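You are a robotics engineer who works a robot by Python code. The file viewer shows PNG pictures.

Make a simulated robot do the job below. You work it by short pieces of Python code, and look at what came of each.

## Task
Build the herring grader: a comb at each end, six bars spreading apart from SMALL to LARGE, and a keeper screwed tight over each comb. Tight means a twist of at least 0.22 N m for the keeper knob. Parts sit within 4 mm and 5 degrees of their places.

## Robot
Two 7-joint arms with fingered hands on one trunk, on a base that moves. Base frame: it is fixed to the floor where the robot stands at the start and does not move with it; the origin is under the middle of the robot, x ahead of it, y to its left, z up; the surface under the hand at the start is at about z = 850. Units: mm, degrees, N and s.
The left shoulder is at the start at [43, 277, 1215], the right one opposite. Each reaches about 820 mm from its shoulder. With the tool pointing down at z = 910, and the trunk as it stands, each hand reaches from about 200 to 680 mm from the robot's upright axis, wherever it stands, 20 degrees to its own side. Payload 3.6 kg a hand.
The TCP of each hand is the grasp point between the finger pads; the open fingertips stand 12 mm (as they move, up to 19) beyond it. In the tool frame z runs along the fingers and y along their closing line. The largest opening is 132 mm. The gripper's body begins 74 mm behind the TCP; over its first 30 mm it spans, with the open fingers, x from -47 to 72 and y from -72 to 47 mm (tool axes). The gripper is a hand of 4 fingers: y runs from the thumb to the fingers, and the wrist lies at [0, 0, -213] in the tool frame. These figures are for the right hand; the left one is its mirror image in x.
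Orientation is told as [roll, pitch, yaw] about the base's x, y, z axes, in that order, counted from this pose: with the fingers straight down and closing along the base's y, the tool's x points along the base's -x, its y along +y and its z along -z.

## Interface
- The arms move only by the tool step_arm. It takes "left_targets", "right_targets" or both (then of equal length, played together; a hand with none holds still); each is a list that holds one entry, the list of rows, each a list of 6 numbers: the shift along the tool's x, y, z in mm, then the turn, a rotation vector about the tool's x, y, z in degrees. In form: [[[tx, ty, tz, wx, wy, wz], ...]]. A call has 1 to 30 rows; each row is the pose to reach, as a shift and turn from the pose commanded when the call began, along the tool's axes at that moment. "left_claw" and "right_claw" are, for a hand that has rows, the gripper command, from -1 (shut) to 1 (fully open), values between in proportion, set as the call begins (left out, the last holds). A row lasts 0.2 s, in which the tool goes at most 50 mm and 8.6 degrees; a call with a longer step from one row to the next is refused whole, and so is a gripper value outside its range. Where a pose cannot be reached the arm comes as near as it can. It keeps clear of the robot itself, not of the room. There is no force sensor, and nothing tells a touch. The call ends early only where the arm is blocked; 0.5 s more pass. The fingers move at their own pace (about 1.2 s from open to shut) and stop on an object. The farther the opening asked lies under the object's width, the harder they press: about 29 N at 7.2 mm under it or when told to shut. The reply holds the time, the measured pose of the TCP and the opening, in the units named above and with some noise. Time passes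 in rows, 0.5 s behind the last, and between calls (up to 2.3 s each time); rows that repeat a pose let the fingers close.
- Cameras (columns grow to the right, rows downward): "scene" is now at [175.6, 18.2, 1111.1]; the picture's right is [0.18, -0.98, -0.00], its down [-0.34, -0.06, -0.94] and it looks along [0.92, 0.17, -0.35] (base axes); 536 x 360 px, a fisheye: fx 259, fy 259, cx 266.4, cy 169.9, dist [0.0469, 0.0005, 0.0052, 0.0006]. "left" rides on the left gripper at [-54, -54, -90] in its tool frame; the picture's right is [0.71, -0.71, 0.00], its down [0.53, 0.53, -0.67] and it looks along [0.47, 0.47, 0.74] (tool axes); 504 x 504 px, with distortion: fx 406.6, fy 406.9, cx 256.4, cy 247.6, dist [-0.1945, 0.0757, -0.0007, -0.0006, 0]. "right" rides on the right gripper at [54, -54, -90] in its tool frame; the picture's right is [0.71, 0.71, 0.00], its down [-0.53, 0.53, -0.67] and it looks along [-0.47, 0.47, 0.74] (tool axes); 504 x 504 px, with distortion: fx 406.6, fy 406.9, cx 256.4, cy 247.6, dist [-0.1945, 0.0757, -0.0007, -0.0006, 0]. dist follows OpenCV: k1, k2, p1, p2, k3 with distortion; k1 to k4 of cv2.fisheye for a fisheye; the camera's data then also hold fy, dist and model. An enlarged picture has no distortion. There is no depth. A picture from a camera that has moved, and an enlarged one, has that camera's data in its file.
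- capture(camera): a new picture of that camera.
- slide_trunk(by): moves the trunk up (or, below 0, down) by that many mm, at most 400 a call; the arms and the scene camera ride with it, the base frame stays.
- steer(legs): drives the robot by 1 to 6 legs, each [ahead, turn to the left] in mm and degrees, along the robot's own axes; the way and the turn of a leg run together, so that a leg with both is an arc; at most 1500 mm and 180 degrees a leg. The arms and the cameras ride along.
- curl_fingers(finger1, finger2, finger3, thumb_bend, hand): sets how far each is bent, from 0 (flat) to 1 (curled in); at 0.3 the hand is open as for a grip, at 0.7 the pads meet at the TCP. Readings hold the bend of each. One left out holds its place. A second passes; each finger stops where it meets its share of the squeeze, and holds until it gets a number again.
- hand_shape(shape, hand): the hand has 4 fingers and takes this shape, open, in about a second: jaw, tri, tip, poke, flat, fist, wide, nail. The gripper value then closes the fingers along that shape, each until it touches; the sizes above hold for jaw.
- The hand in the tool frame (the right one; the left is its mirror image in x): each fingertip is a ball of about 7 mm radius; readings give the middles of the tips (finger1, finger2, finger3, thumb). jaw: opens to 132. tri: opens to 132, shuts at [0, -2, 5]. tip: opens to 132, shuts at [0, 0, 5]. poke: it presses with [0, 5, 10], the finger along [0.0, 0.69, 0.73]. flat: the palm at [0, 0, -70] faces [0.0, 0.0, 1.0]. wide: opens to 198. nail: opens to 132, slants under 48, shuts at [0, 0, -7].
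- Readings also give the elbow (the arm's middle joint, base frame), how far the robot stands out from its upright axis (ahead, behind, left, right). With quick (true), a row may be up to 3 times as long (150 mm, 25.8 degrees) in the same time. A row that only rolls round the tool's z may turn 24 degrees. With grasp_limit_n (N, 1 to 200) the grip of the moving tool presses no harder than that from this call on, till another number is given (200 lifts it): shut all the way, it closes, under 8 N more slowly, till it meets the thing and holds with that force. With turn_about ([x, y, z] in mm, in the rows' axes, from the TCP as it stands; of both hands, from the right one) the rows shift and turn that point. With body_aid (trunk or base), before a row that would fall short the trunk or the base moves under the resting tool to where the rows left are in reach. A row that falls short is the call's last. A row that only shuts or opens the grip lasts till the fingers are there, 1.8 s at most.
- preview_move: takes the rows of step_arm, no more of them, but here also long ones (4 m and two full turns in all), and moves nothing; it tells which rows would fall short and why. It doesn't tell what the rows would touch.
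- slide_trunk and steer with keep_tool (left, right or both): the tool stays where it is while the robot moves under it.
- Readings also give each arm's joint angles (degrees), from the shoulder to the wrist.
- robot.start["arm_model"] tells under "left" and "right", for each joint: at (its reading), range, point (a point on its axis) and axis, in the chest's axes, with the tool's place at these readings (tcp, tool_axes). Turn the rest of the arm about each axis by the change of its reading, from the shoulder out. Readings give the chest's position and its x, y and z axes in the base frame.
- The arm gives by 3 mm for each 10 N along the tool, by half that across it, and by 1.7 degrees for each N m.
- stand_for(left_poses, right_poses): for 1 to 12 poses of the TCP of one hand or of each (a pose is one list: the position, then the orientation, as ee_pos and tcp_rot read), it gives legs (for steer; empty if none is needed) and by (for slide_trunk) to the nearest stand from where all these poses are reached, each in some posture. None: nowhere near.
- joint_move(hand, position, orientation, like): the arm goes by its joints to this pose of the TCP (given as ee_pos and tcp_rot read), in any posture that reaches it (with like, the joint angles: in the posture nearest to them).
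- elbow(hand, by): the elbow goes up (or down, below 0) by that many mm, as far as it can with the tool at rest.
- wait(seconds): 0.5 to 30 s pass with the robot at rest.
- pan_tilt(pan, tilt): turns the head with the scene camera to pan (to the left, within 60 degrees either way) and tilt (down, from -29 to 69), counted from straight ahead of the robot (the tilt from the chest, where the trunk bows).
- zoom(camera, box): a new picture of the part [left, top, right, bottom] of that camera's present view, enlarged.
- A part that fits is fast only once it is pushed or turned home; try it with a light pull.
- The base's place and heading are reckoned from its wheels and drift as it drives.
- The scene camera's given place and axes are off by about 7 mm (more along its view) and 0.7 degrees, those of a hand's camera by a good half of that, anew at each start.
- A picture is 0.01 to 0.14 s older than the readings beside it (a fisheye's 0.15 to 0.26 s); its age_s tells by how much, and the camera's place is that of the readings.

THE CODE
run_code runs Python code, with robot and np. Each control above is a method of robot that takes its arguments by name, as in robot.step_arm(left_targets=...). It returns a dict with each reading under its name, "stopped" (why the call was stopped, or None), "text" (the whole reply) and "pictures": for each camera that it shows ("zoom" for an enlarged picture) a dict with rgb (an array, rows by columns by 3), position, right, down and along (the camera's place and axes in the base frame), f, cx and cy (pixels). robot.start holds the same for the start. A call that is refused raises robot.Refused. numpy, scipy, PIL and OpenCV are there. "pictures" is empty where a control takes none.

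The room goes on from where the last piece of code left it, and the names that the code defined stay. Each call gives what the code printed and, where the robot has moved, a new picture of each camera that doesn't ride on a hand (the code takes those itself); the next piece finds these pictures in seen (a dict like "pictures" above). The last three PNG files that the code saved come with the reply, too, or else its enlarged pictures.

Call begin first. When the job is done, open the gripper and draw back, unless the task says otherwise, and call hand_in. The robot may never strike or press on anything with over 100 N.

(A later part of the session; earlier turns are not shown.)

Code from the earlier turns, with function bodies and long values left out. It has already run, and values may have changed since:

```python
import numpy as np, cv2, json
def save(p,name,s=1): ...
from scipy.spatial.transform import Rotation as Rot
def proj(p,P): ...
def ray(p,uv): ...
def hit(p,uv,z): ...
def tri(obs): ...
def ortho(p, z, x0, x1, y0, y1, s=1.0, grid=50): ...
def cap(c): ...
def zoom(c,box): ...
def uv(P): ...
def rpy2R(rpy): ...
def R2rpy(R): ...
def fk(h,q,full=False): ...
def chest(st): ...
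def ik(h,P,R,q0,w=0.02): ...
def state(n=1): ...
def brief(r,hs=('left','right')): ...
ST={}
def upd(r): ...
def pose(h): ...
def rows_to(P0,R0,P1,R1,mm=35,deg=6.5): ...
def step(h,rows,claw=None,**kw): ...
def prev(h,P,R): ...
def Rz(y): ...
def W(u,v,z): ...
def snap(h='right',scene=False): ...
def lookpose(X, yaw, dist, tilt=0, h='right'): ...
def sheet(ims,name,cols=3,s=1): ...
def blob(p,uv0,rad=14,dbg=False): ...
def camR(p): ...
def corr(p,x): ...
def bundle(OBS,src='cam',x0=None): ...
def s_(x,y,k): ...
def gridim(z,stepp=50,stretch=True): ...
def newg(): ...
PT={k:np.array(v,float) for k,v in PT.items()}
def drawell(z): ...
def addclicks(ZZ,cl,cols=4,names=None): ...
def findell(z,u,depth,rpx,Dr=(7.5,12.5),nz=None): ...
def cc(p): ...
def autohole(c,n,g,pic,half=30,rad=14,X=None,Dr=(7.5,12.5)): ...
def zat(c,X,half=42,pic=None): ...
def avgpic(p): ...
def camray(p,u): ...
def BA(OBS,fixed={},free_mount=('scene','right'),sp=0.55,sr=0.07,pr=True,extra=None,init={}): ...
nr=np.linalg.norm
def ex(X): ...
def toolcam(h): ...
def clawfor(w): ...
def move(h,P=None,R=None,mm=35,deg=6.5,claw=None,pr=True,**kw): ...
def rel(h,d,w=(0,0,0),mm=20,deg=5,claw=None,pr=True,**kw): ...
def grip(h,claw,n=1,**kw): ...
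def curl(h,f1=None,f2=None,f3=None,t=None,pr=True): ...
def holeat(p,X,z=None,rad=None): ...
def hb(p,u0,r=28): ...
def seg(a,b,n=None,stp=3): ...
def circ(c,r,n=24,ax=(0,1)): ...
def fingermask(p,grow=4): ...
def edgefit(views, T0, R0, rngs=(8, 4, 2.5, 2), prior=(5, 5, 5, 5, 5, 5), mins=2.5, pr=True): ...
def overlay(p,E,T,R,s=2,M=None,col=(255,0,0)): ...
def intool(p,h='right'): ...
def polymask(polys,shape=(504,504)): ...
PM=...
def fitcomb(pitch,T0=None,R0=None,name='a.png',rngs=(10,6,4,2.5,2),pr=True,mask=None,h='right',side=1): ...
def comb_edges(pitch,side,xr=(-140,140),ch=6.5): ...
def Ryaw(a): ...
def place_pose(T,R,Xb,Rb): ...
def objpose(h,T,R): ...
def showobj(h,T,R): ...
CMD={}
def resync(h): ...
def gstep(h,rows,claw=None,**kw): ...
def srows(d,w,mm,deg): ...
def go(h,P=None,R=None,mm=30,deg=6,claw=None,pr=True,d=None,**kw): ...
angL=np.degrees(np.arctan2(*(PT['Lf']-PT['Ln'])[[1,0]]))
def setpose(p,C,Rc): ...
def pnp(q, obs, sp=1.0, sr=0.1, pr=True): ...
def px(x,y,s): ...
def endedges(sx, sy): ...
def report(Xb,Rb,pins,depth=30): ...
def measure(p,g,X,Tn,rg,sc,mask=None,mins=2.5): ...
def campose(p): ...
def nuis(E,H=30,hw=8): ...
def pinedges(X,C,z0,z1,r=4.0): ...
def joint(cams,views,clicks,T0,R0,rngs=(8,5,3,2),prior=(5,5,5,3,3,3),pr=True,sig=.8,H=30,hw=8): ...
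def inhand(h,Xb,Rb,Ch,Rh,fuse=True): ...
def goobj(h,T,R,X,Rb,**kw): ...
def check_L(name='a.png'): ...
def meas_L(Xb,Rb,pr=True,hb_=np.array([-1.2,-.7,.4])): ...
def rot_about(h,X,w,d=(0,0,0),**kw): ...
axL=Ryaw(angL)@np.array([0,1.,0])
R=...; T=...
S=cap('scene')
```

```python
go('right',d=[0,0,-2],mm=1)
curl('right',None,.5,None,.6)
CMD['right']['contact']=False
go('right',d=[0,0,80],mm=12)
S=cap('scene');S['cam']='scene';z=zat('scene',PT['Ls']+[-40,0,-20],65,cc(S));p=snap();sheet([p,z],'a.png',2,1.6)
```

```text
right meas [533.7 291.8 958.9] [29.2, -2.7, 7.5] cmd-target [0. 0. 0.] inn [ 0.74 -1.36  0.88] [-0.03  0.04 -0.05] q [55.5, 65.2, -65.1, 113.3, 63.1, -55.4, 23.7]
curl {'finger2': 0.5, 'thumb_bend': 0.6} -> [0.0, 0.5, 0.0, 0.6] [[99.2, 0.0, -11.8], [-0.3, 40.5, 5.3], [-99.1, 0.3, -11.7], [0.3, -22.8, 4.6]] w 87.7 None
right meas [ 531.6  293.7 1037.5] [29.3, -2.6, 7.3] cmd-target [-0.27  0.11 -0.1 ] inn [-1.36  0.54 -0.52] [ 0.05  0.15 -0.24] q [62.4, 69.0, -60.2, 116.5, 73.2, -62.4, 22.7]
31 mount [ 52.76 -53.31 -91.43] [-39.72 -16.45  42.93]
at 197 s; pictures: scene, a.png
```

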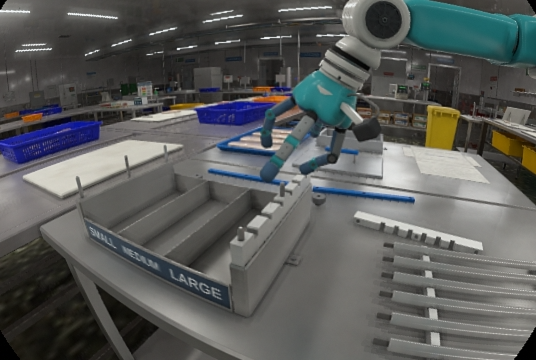

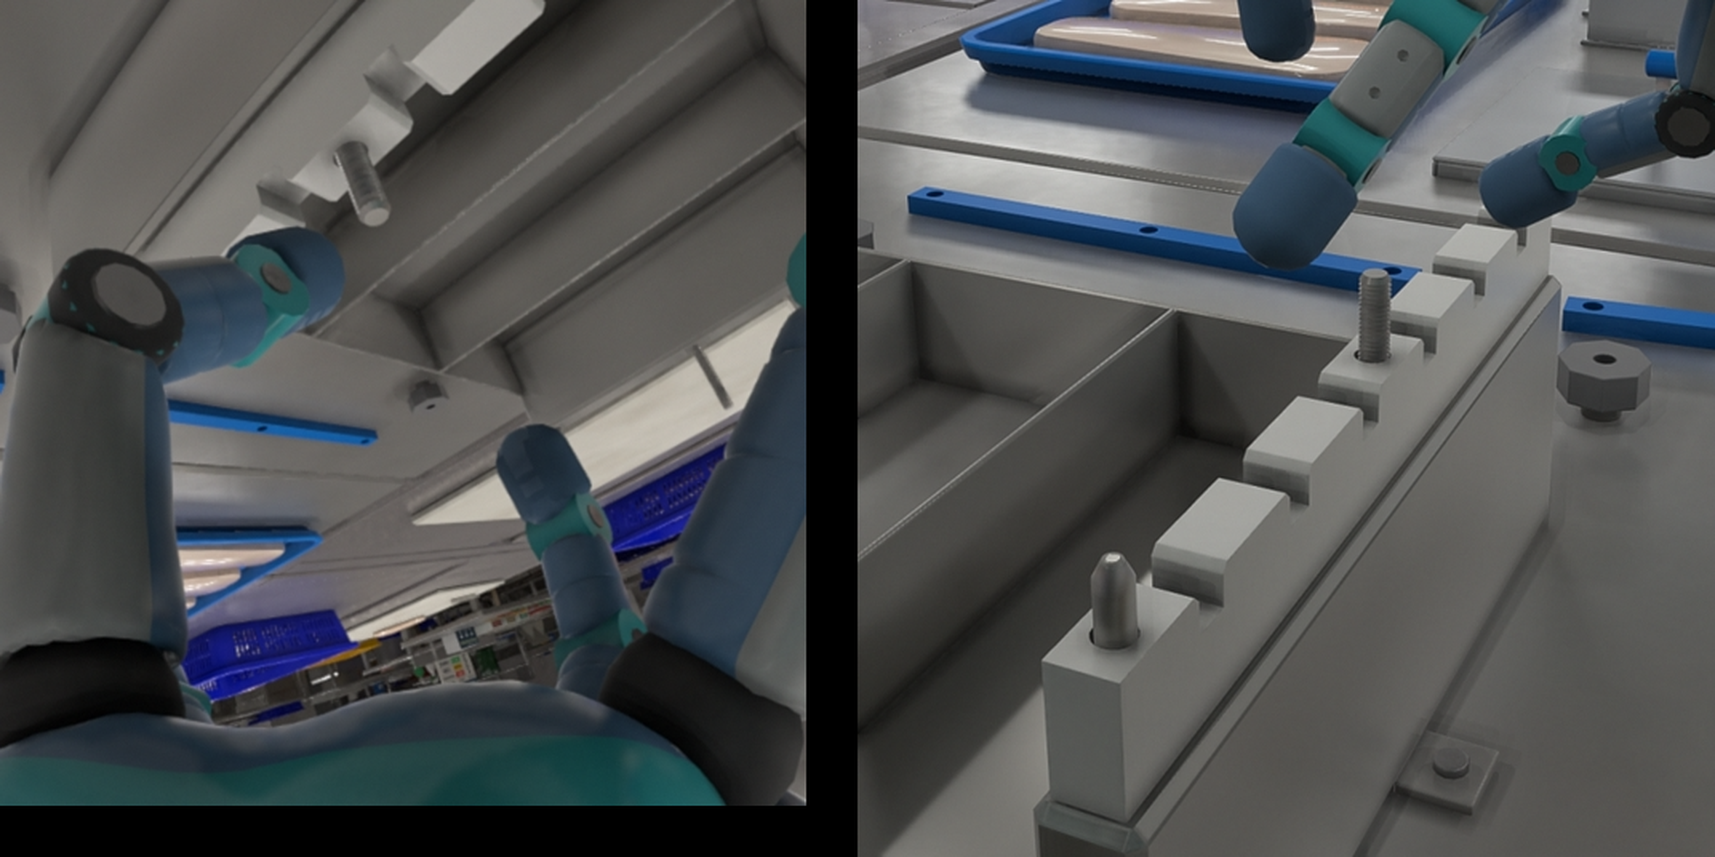

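```python
upd(robot.hand_shape(shape='tip',hand='right'));print(ST['right_fingertips'])
go('right',[700,100,1060],Rz(-45),claw=clawfor(48),pr=False)
go('right',[714,56,930],Rz(-92.7));print(ST['right_fingertips'],ST['right_gripper_width'])
def lying_edges(pitch,xr=(-140,140),Y=-8,H=29.7,sw=4.5,sd=9):
    sl=np.array([-2.5,-1.5,-.5,.5,1.5,2.5])*pitch;b=np.r_[-140,np.ravel([[s-6.5,s+6.5] for s in sl]),140].reshape(-1,2);E=[]
    for a_,c_ in b:
        for y in (-8,8): E.append(seg([a_+1,y,0],[c_-1,y,0]))
    for s in sl:
        E+=[seg([s-3,Y,-sd],[s+3,Y,-sd],stp=2)]+[seg([s+k*sw,Y,-3],[s+k*sw,Y,-8],stp=1.6) for k in(-1,1)]
    E+=[circ([x,0,0],4.65) for x in (-128,0,128)]
    E+=[seg([-138,Y,-H],[138,Y,-H],stp=4)]+[seg([s*140,Y,-2],[s*140,Y,-28],stp=2) for s in(-1,1)]
    E=np.vstack(E);return E[(E[:,0]>xr[0])&(E[:,0]<xr[1])]
RLT=np.array([[1.,0,0],[0,0,-1],[0,1,0]])
p=snap();q=cc(avgpic(p))
RbN=Rz(-92.7)@RLT;XN=np.array([699.5,86.5,858.])
E=lying_edges(30);XN,RbN,M=edgefit([(q,E,fingermask(p)|PM,1)],XN,RbN,rngs=(10,6,4,2.5,2),prior=(5,.5,5,.3,3,.3))
print(XN,RbN[:,0],np.degrees(np.arctan2(RbN[1,0],RbN[0,0])))
save(overlay(q,E,XN,RbN,2,M[0]),'a.png')
upd(robot.pan_tilt(pan=-55,tilt=25))
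```

```text
[[96.9, 0.9, -10.3], [-0.2, 71.1, 5.8], [-95.5, 0.2, -8.5], [-0.3, -71.2, 5.7]]
right meas [714.4  54.1 930.7] [0.0, -0.1, -92.8] cmd-target [ 0.18 -0.83  0.31] inn [ 0.4 -1.9  0.7] [-0.1  0.  -0.1] q [45.4, 89.8, -65.5, 99.9, 90.6, -66.7, 81.6]
[[92.4, -0.2, -6.1], [-0.2, 30.4, 4.7], [-91.8, 0.4, -5.9], [-0.5, -31.3, 6.4]] 46.9
32 mount [ 54.48 -53.83 -92.  ] [-39.76 -16.39  42.9 ]
edgefit n [100] inl 0.85 med 0.17 dx [ 0.26 -1.31 -1.83 -0.05  0.2  -0.18] sd [0.07 0.21 0.08 0.2  0.11 0.26]
[701.35  86.68 859.31] [0.05 1.   0.  ] 87.10356287502796
at 204 s; pictures: scene, a.png
```

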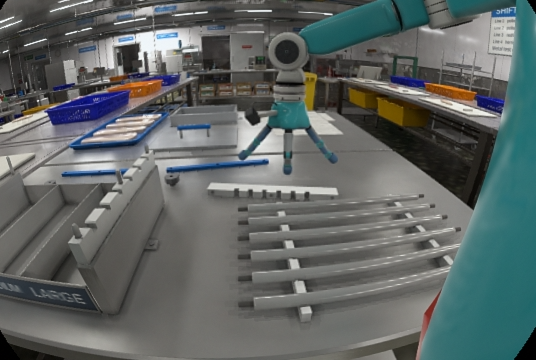

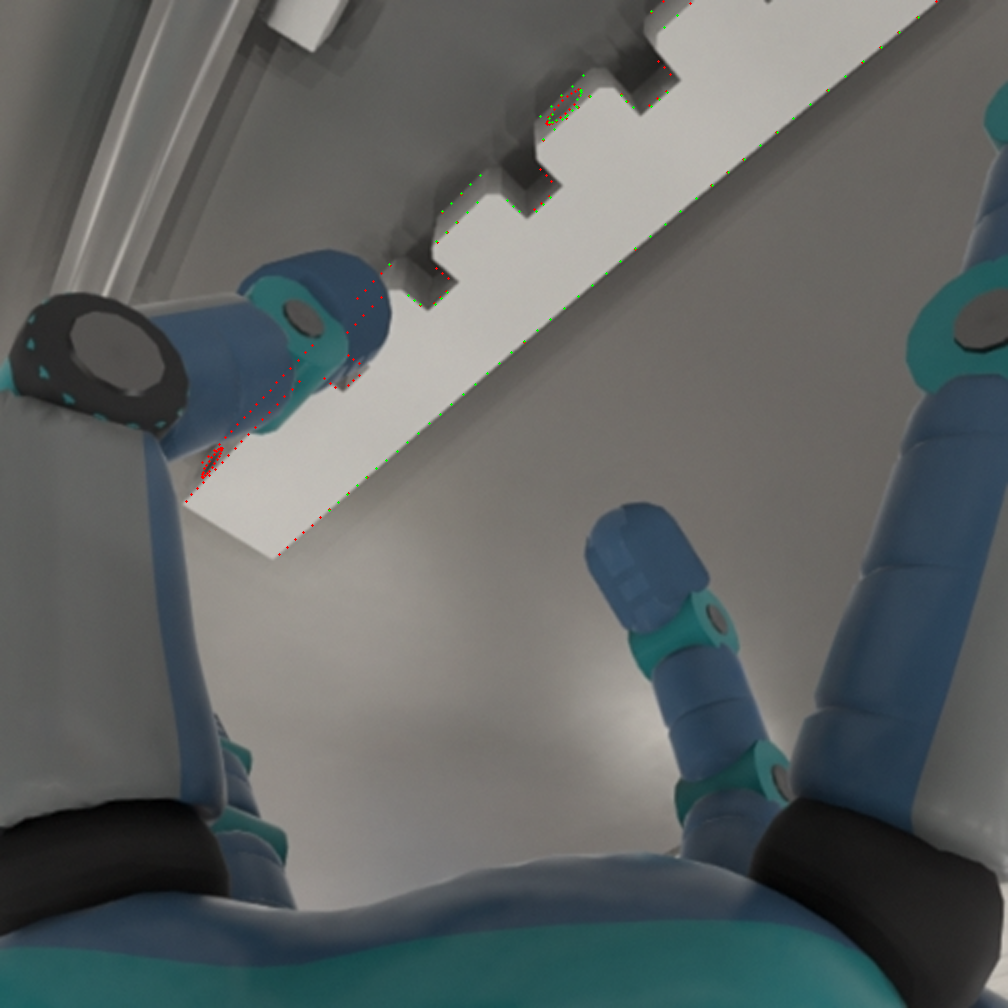

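```python
Xg=XN+RbN@[-30,0,-14.85];print(Xg)
Rg=Rz(87.1-180)
go('right',[Xg[0],Xg[1],882],Rg,mm=12)
go('right',[Xg[0],Xg[1],864.5],Rg,mm=5);print(ST['right_fingertips'])
def fitly(T0,R0,name=None,rngs=(8,5,3,2),pr=True):
    p=cap('right');p['cam']='right';q=intool(p);E=lying_edges(30,(-140,60))
    T,R,M=edgefit([(q,E,fingermask(p)|PM,1)],T0,R0,rngs=rngs,pr=False)
    if pr: print('comb in tool',T,np.degrees(Rot.from_matrix(R@RLT.T).as_rotvec()),len(M[0][1]),'tips',ST['right_fingertips'],ST['right_gripper_width'])
    if name: save(overlay(q,E,T,R,2,M[0]),name)
    return T,R
P,Rt=pose('right');T,R=fitly(Rt.T@(XN-[0,0,1]-P),Rt.T@RbN,'a.png')
grip('right',-1,grasp_limit_n=15)
T,R=fitly(T,R,'b.png')
go('right',d=[0,0,8],mm=3)
T,R=fitly(T,R,'c.png');showobj('right',T,R)
```

```text
[714.66  55.97 859.22]
right meas [714.1  54.6 883.2] [0.0, -0.1, -92.7] cmd-target [-0.18 -0.43  0.38] inn [-0.56 -1.37  1.2 ] [-0.1  0.   0.2] q [43.6, 85.3, -69.4, 96.4, 87.3, -61.5, 82.0]
right meas [713.1  56.  863.5] [0.1, -0.3, -92.7] cmd-target [-0.38  0.01 -0.25] inn [-1.56  0.03 -1.  ] [-0.3  -0.09  0.2 ] q [42.6, 82.9, -70.0, 94.0, 86.0, -60.3, 81.8]
[[96.0, -0.5, -9.7], [-0.2, 30.4, 4.7], [-93.6, 0.4, -8.3], [-0.5, -31.3, 6.4]]
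comb in tool [ 29.94 -13.66   5.2 ] [-0.35  0.45  0.3 ] 106 tips [[96.0, -0.5, -9.7], [-0.2, 30.4, 4.7], [-93.6, 0.4, -8.3], [-0.5, -31.3, 6.4]] 46.9
grip [713.   56.  863.8] [0.2, 0.1, -92.7] w 26.5 [[92.7, 0.0, -6.4], [1.5, 21.0, 4.5], [-94.0, 0.1, -6.9], [-0.8, -17.1, 5.3]]
comb in tool [ 29.93 -13.51   5.68] [-0.38  0.03  0.26] 95 tips [[92.7, 0.0, -6.4], [1.5, 21.0, 4.5], [-94.0, 0.1, -6.9], [-0.8, -17.1, 5.3]] 26.5
right meas [714.2  57.9 870.2] [0.1, 0.0, -92.8] cmd-target [-0.02  0.39 -0.42] inn [-0.08  1.93 -2.05] [ 0.05 -0.08  0.06] q [42.9, 83.7, -69.5, 94.9, 86.5, -60.9, 81.9]
comb in tool [ 29.88 -13.53   6.93] [-0.77 -0.64  0.28] 95 tips [[90.9, -0.2, -4.9], [1.5, 21.0, 4.5], [-94.0, 0.1, -6.9], [-0.8, -17.1, 5.3]] 25.7
object at [702.16  88.4  863.25] rpy [-90.87   0.63  86.91]
at 211 s; pictures: scene, a.png, b.png, c.png
```

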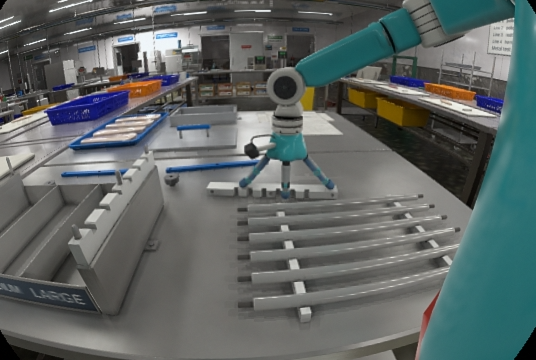

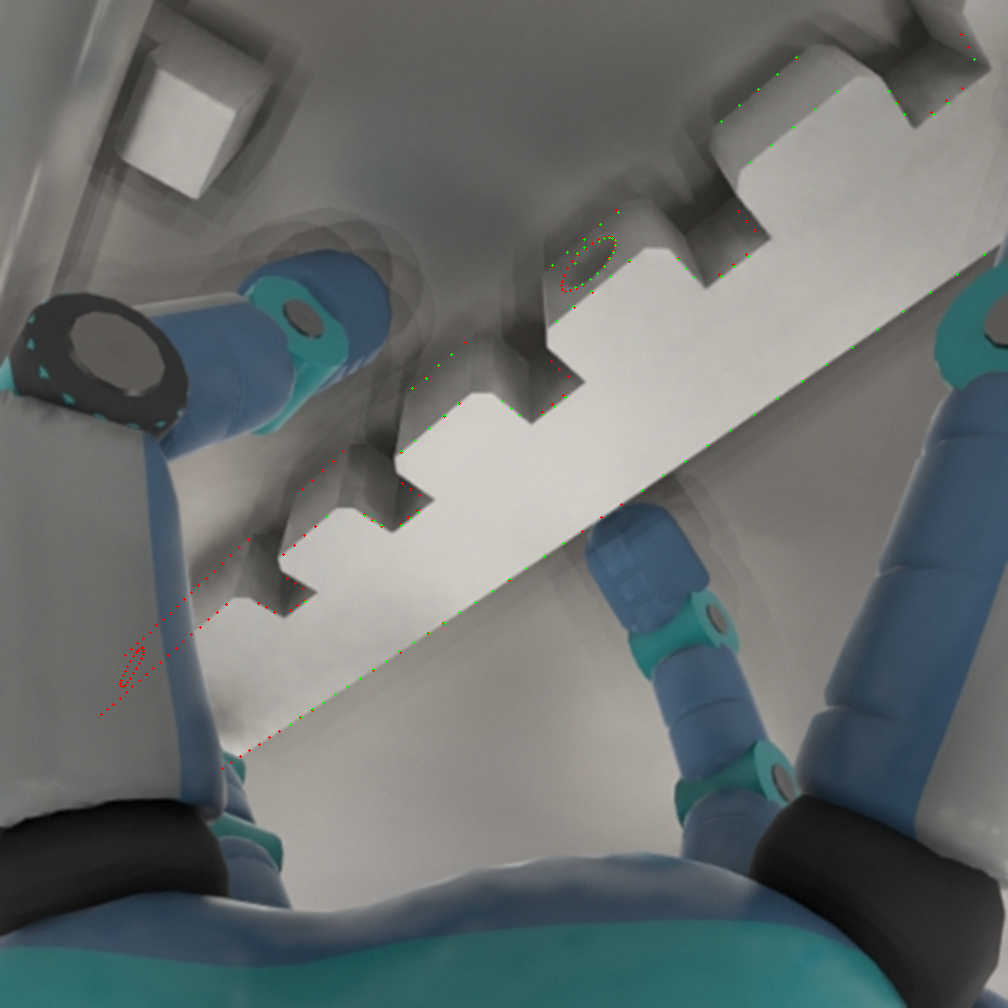

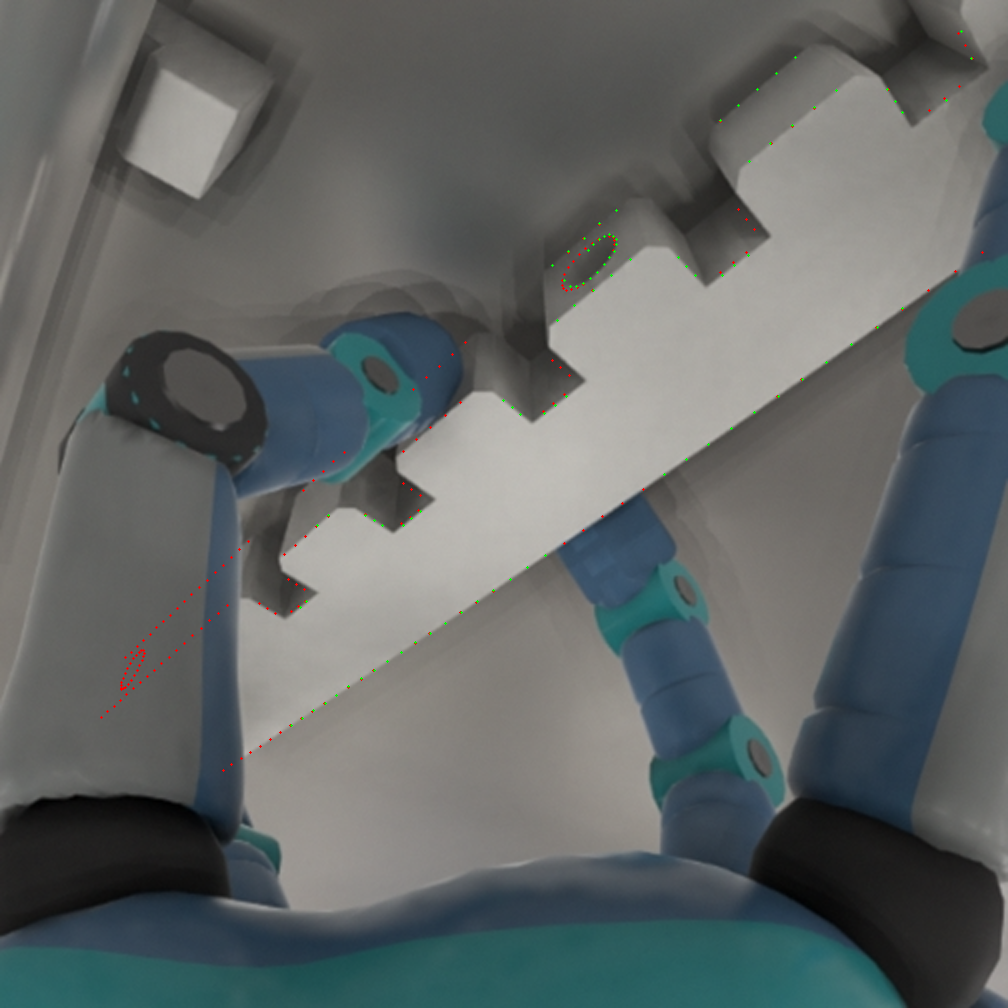

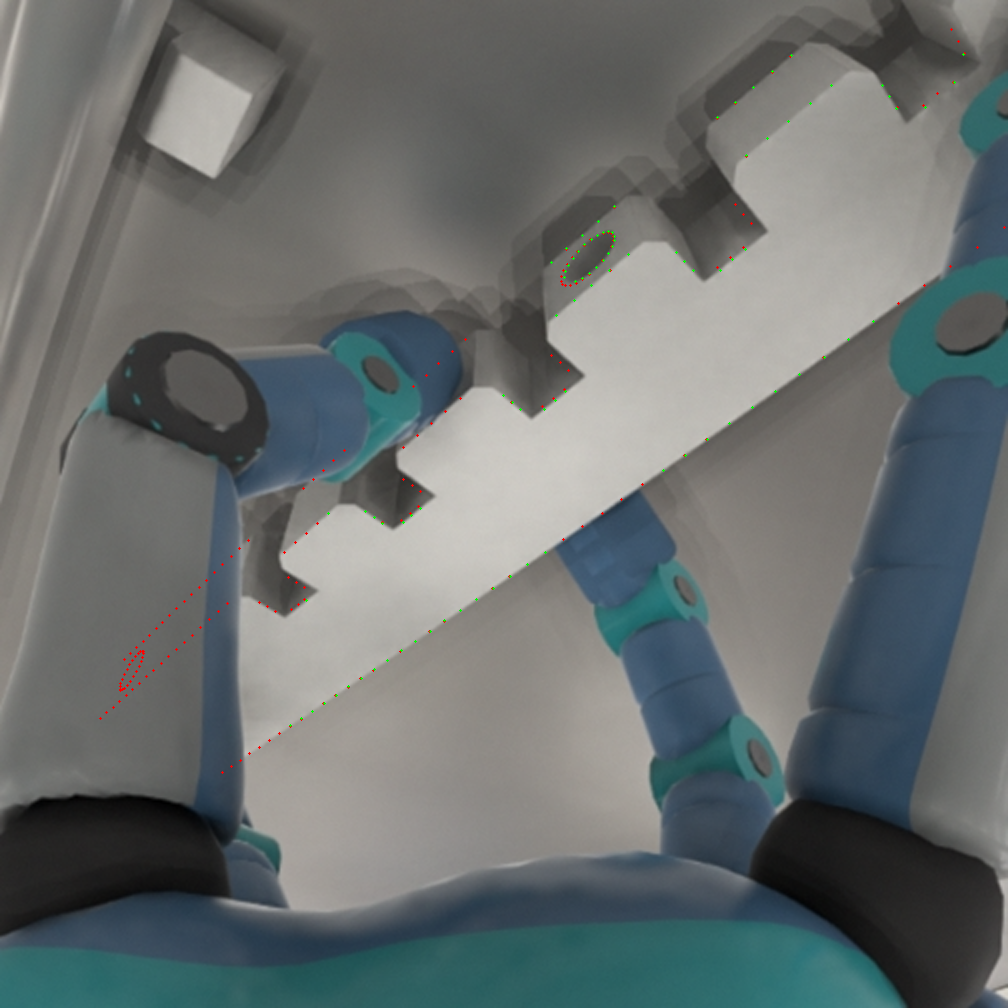

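```python
upd(robot.wait(seconds=8));T,R=fitly(T,R)
for i in range(2):
    gstep('right',[[0,0,-8,0,0,0],[0,0,-16,0,0,0],[0,0,-4,0,0,0],[0,8,0,0,0,0],[0,0,0,0,0,0],[0,0,0,0,0,0]]);T,R=fitly(T,R)
upd(robot.wait(seconds=8));T,R=fitly(T,R);showobj('right',T,R)
```

```text
comb in tool [ 29.93 -13.56   6.82] [-0.79 -0.41  0.16] 103 tips [[90.9, -0.2, -4.9], [1.5, 21.0, 4.5], [-94.0, 0.1, -6.9], [-0.8, -17.1, 5.3]] 25.9
comb in tool [ 30.01 -13.54   6.7 ] [-0.85 -0.32  0.19] 101 tips [[92.1, 0.5, -5.1], [1.5, 21.0, 4.5], [-94.0, 0.1, -6.9], [-0.8, -17.1, 5.3]] 26.1
comb in tool [ 30.03 -13.56   6.68] [-0.78 -0.29  0.18] 103 tips [[92.1, 0.5, -5.1], [1.5, 21.0, 4.5], [-94.0, 0.1, -6.9], [-0.8, -17.1, 5.3]] 26.1
comb in tool [ 30.03 -13.56   6.7 ] [-0.82 -0.37  0.23] 102 tips [[92.1, 0.5, -5.1], [1.5, 21.0, 4.5], [-94.0, 0.1, -6.9], [-0.8, -17.1, 5.3]] 26.1
object at [702.74  85.36 864.08] rpy [-90.92   0.37  86.97]
at 230 s; pictures: scene
```

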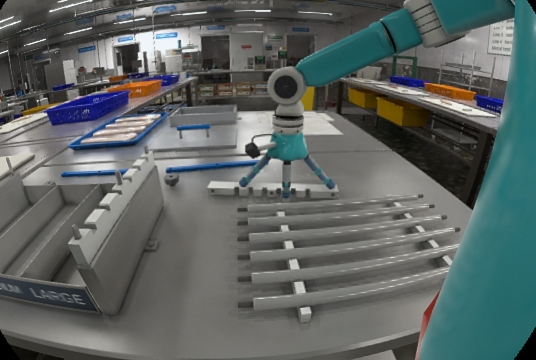

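```python
go('right',d=[0,0,-6.5],mm=2)
grip('right',clawfor(52))
go('right',d=[0,0,60],mm=15,pr=False)
go('right',[600,0,1120],Rz(10),pr=False)
pl=cap('left');upd(robot.pan_tilt(pan=60,tilt=45));S=cap('scene');S['cam']='scene'
upd(robot.pan_tilt(pan=-30,tilt=60));S5=cap('scene');S5['cam']='scene'
sheet([pl,S],'a.png',2,1.6)
save(ortho(cc(S5),850,200,800,-400,800,1,50),'b.png')
save(ortho(cc(S5),200,-200,700,-500,900,.8,50),'c.png')
```

```text
right meas [715.   57.1 865. ] [0.2, 0.2, -92.9] cmd-target [ 0.08  0.12 -0.  ] inn [ 0.56  0.87 -0.01] [ 0.24 -0.16 -0.06] q [41.8, 83.1, -68.8, 94.3, 86.0, -60.3, 81.7]
grip [714.8  56.9 865.2] [0.1, -0.1, -92.6] w 51.9 [[95.2, -0.6, -8.9], [0.8, 31.8, 4.6], [-93.0, -0.1, -7.2], [-0.6, -32.6, 5.5]]
at 243 s; pictures: scene, a.png, b.png, c.png
```

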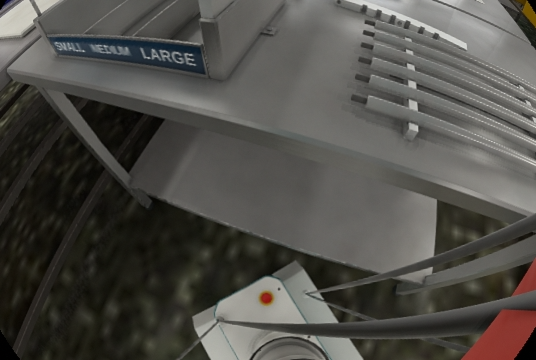

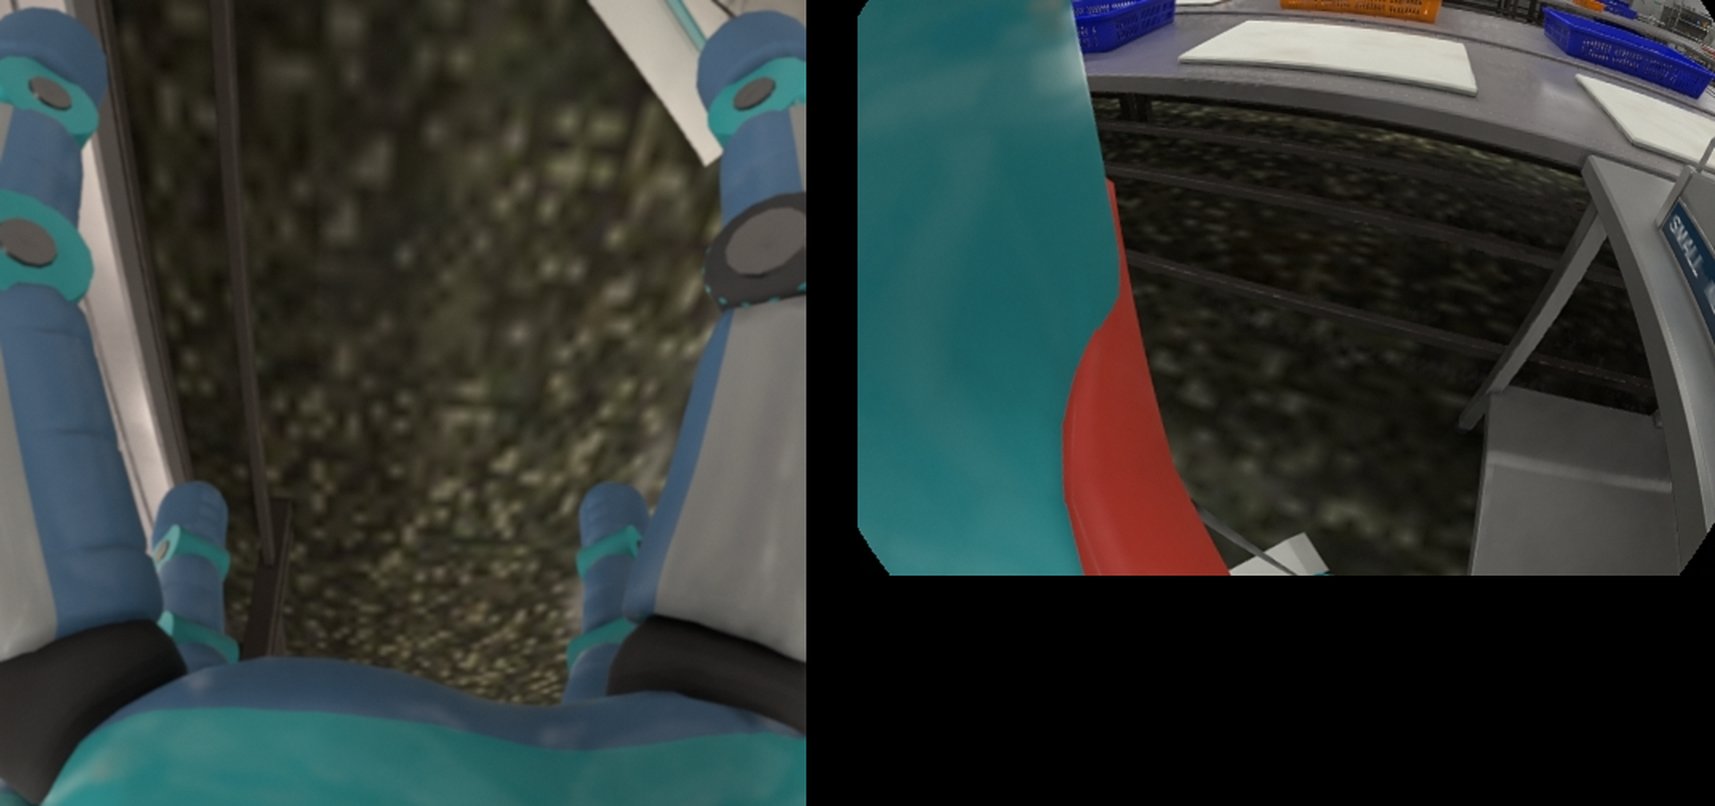

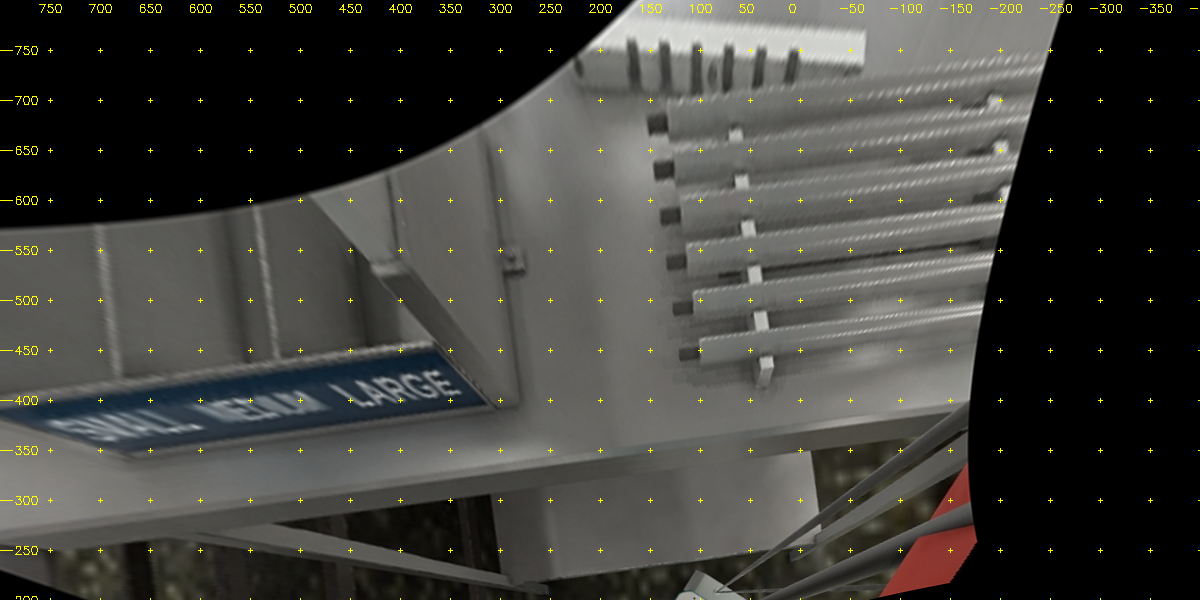

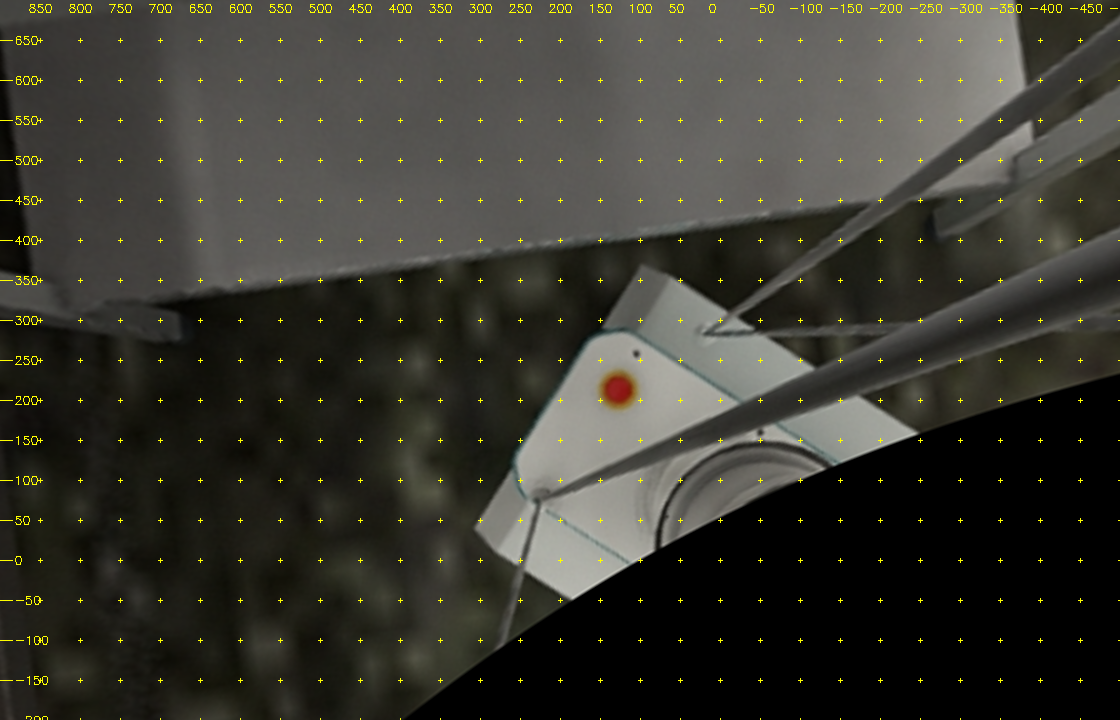

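```python
th=np.radians(7.95);U=np.array([np.cos(th),np.sin(th),0]);V=np.array([-np.sin(th),np.cos(th),0])
def base(): 
    b=ST['robot x, y, heading'];P=uv([b[0],b[1],0]);return np.array([P[0],P[1],b[2]-np.degrees(np.arctan2(U[1],U[0]))])
def steer(legs):
    r=upd(robot.steer(legs=[[float(a),float(b)] for a,b in legs]));print('base uv',base(),r['stopped']);CMD.clear();return r
steer([[-110,0]])
steer([[0,90-base()[2]]])
b=base();steer([[364-b[1],0]])
steer([[0,15-base()[2]]])
upd(robot.pan_tilt(pan=-15,tilt=60));S5=cap('scene');S5['cam']='scene'
save(ortho(cc(S5),200,-200,700,-300,1100,.8,50),'c.png')
```

```text
base uv [  5.39 -91.53  49.45] None
base uv [ 34.37 -92.24  88.95] None
base uv [ 38.03 372.82  89.45] None
base uv [ 25.97 420.25  18.95] None
at 256 s; pictures: scene, c.png
```

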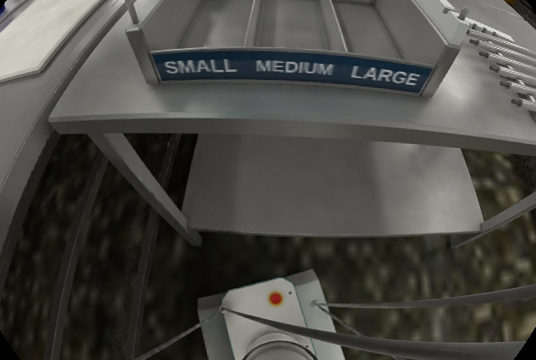

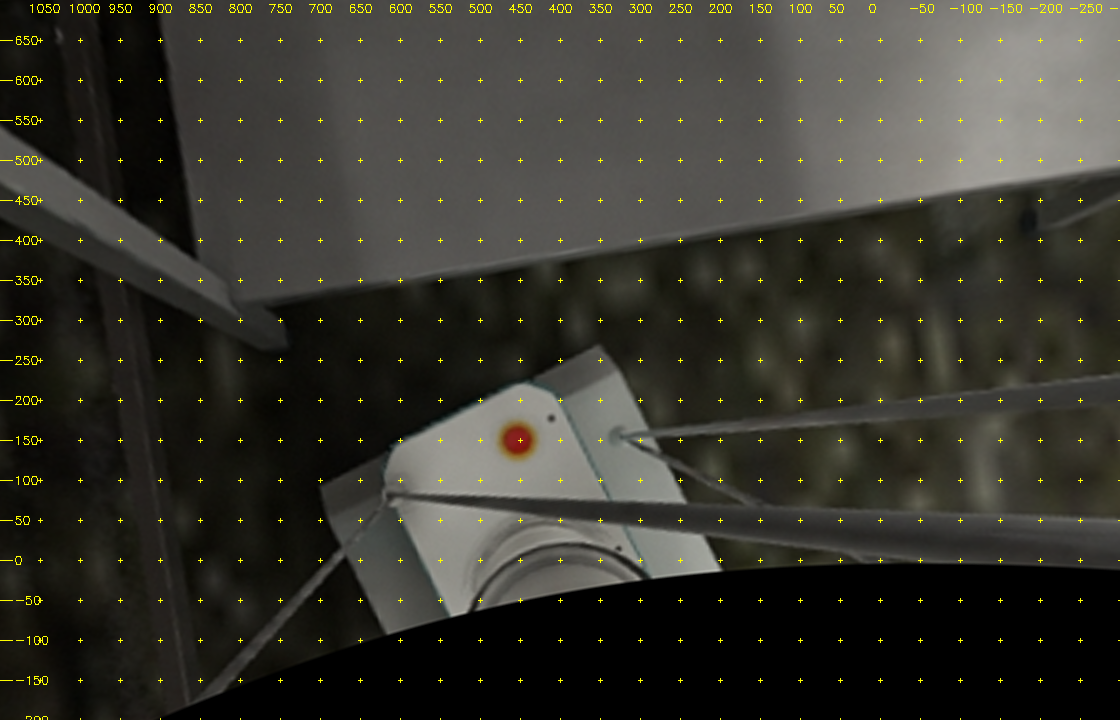

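```python
steer([[65,0]])
upd(robot.pan_tilt(pan=-19,tilt=25));S=cap('scene');S['cam']='scene';save(S,'a.png',2)
brief(ST)
save(ortho(cc(S),970,300,800,200,850,1.5,50),'b.png')
```

```text
base uv [ 93.91 439.64  18.65] None
t 258.9 stop None | left pos [285.6, 978.7, 1216.7] rot [0.1, 0.1, 26.8] w 132.1 q [80.7, 69.4, -47.4, 88.5, -82.2, 114.4, -50.4] el [23.2, 1009.3, 1310.7] | right pos [478.0, 173.1, 1118.3] rot [-0.2, -0.2, -20.8] w 51.9 q [54.2, 118.6, -50.9, 131.1, 111.8, -79.2, -11.9] el [297.1, -51.0, 1373.7] | base [32.2, 448.3, 26.6] chest [29.6, 445.9, 1237.8]
at 259 s; pictures: scene, a.png, b.png
```

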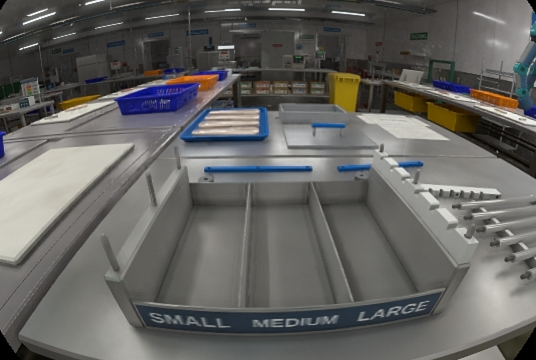

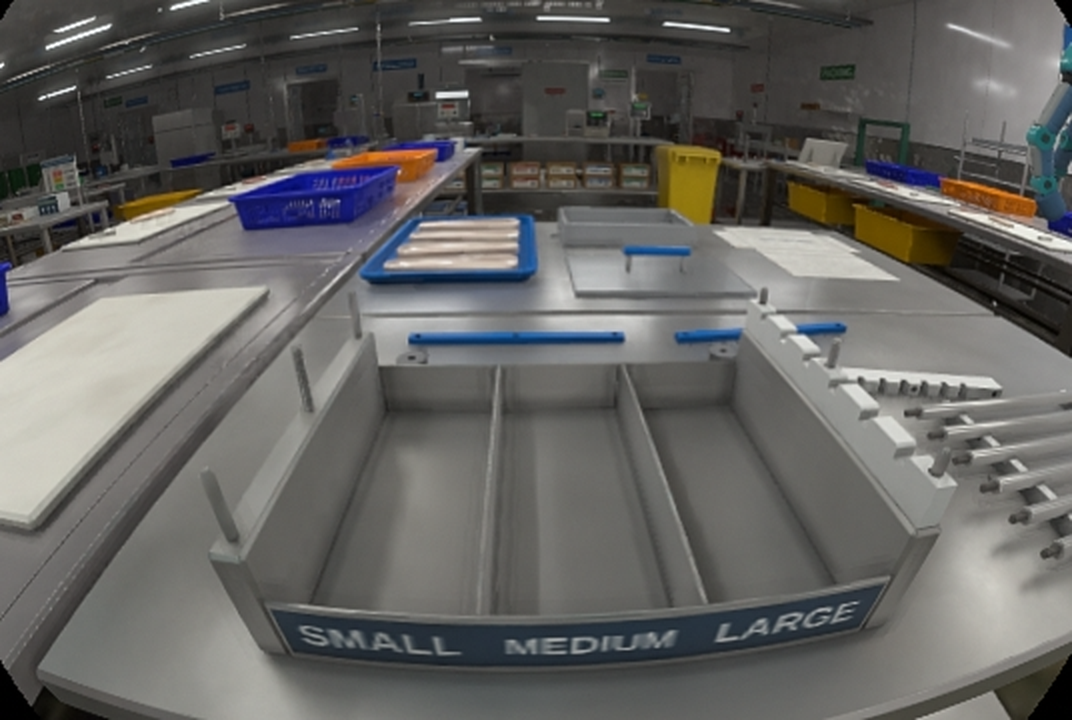

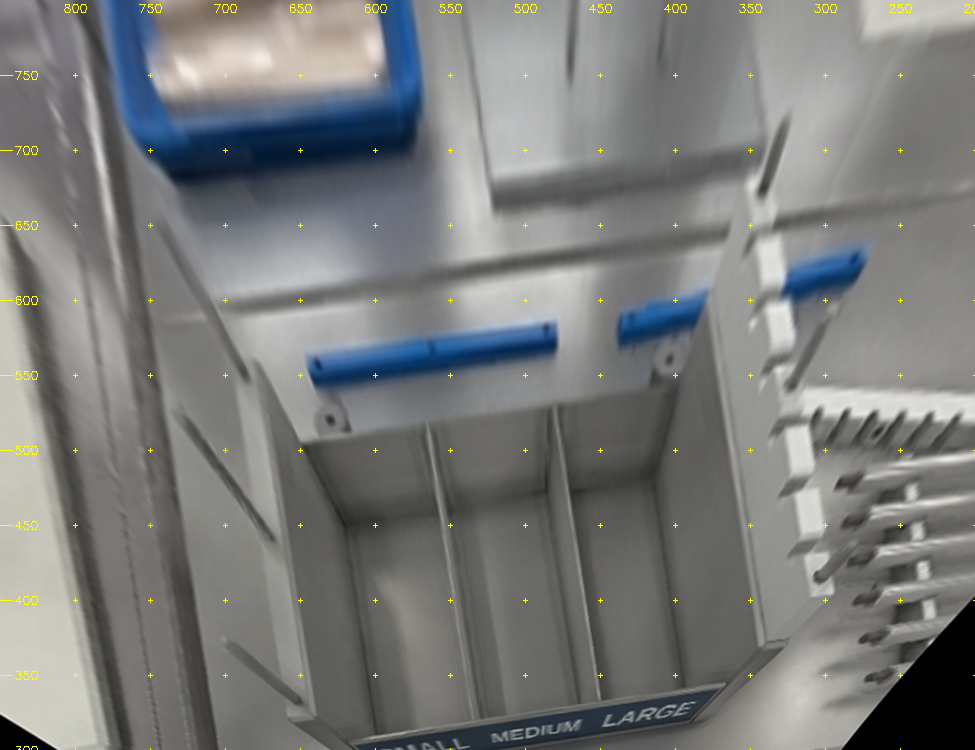

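```python
upd(robot.hand_shape(shape='jaw',hand='right'));resync('right')
PT0=dict(PT)
Sc=cc(S);g0={'Sn':(206,468),'Ss':(297,347),'Sf':(352,294),'Ln':(946,451),'Ls':(837,340),'Lf':(764,289)}
for n,c in g0.items():
    PT[n]=hit(Sc,px(*c,2),992.1 if n[1]=='s' else 986);print(n,PT[n],uv(PT[n]))
gs=newg();ZS=[]
for n in g0:
    z=zat('scene',PT[n],22,Sc);z['g']=gs;z['n']=n;ZS.append(z)
sheet([gridim(z) for z in ZS],'a.png',3)
ZZ=[]
for P,yaw,names in [(W(510,530,1060),53,['Sn','Ss']),(W(630,530,1060),53,['Ss','Sf']),(W(420,620,1065),-37,['Ss','Sf']),(W(520,340,1060),-127,['Ln','Ls']),(W(640,340,1060),-127,['Ls','Lf'])]:
    go('right',P,Rz(yaw));p=snap();g=newg()
    for n in names:
        z=zat('right',PT[n],42,cc(p));z['g']=g;z['n']=n;ZZ.append(z)
sheet([gridim(z) for z in ZZ[:6]],'b.png',3);sheet([gridim(z) for z in ZZ[6:]],'c.png',2)
```

```text
Sn [357.68 680.36 986.  ] [448.35 624.35 986.  ]
Ss [481.46 697.74 992.1 ] [573.34 624.44 992.1 ]
Sf [602.9  715.75 986.  ] [696.1  625.49 986.  ]
Ln [413.17 304.1  986.  ] [451.26 244.03 986.  ]
Ls [540.44 323.13 992.1 ] [579.94 245.27 992.1 ]
Lf [665.97 344.06 986.  ] [707.16 248.64 986.  ]
right meas [ 429.4  595.3 1059.4] [0.2, 0.2, 53.1] cmd-target [-1.95 -0.12 -0.49] inn [-2.39 -0.14 -0.6 ] [-0.04  0.28  0.1 ] q [81.5, 28.9, -63.4, 94.9, 85.9, -98.2, -35.8]
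33 mount [ 53.73 -53.79 -91.8 ] [-39.66 -16.5   42.9 ]
right meas [ 553.1  613.3 1062. ] [-0.3, -0.2, 53.0] cmd-target [1.21 0.62 0.98] inn [2.46 1.26 2.  ] [-0.02 -0.36 -0.  ] q [84.6, 26.0, -63.6, 65.4, 83.5, -96.5, -61.5]
34 mount [ 53.84 -52.56 -91.51] [-39.76 -16.26  42.93]
right meas [ 330.4  671.1 1066.8] [-0.1, -0.1, -37.1] cmd-target [ 0.11 -0.63  1.1 ] inn [ 0.19 -1.03  1.8 ] [-0.14 -0.02 -0.1 ] q [85.7, 9.8, -62.5, 86.8, 82.5, -100.6, 65.2]
35 mount [ 55.26 -54.36 -92.3 ] [-39.81 -16.38  42.95]
right meas [ 467.1  409.2 1059.5] [0.0, 0.2, -127.0] cmd-target [-0.58  0.36 -0.33] inn [-0.88  0.55 -0.5 ] [ 0.16 -0.12  0.  ] q [69.3, 63.3, -59.2, 123.0, 90.7, -93.9, 137.1]
36 mount [ 53.9  -52.52 -91.61] [-39.72 -16.51  42.92]
right meas [ 587.5  425.  1059.9] [0.0, 0.1, -126.9] cmd-target [ 0.3  -0.11 -0.04] inn [ 0.68 -0.25 -0.1 ] [ 0.08 -0.06  0.1 ] q [71.8, 58.0, -60.1, 95.0, 88.2, -94.8, 114.5]
37 mount [ 53.69 -53.95 -90.81] [-39.79 -16.42  42.86]
at 275 s; pictures: scene, a.png, b.png, c.png
```

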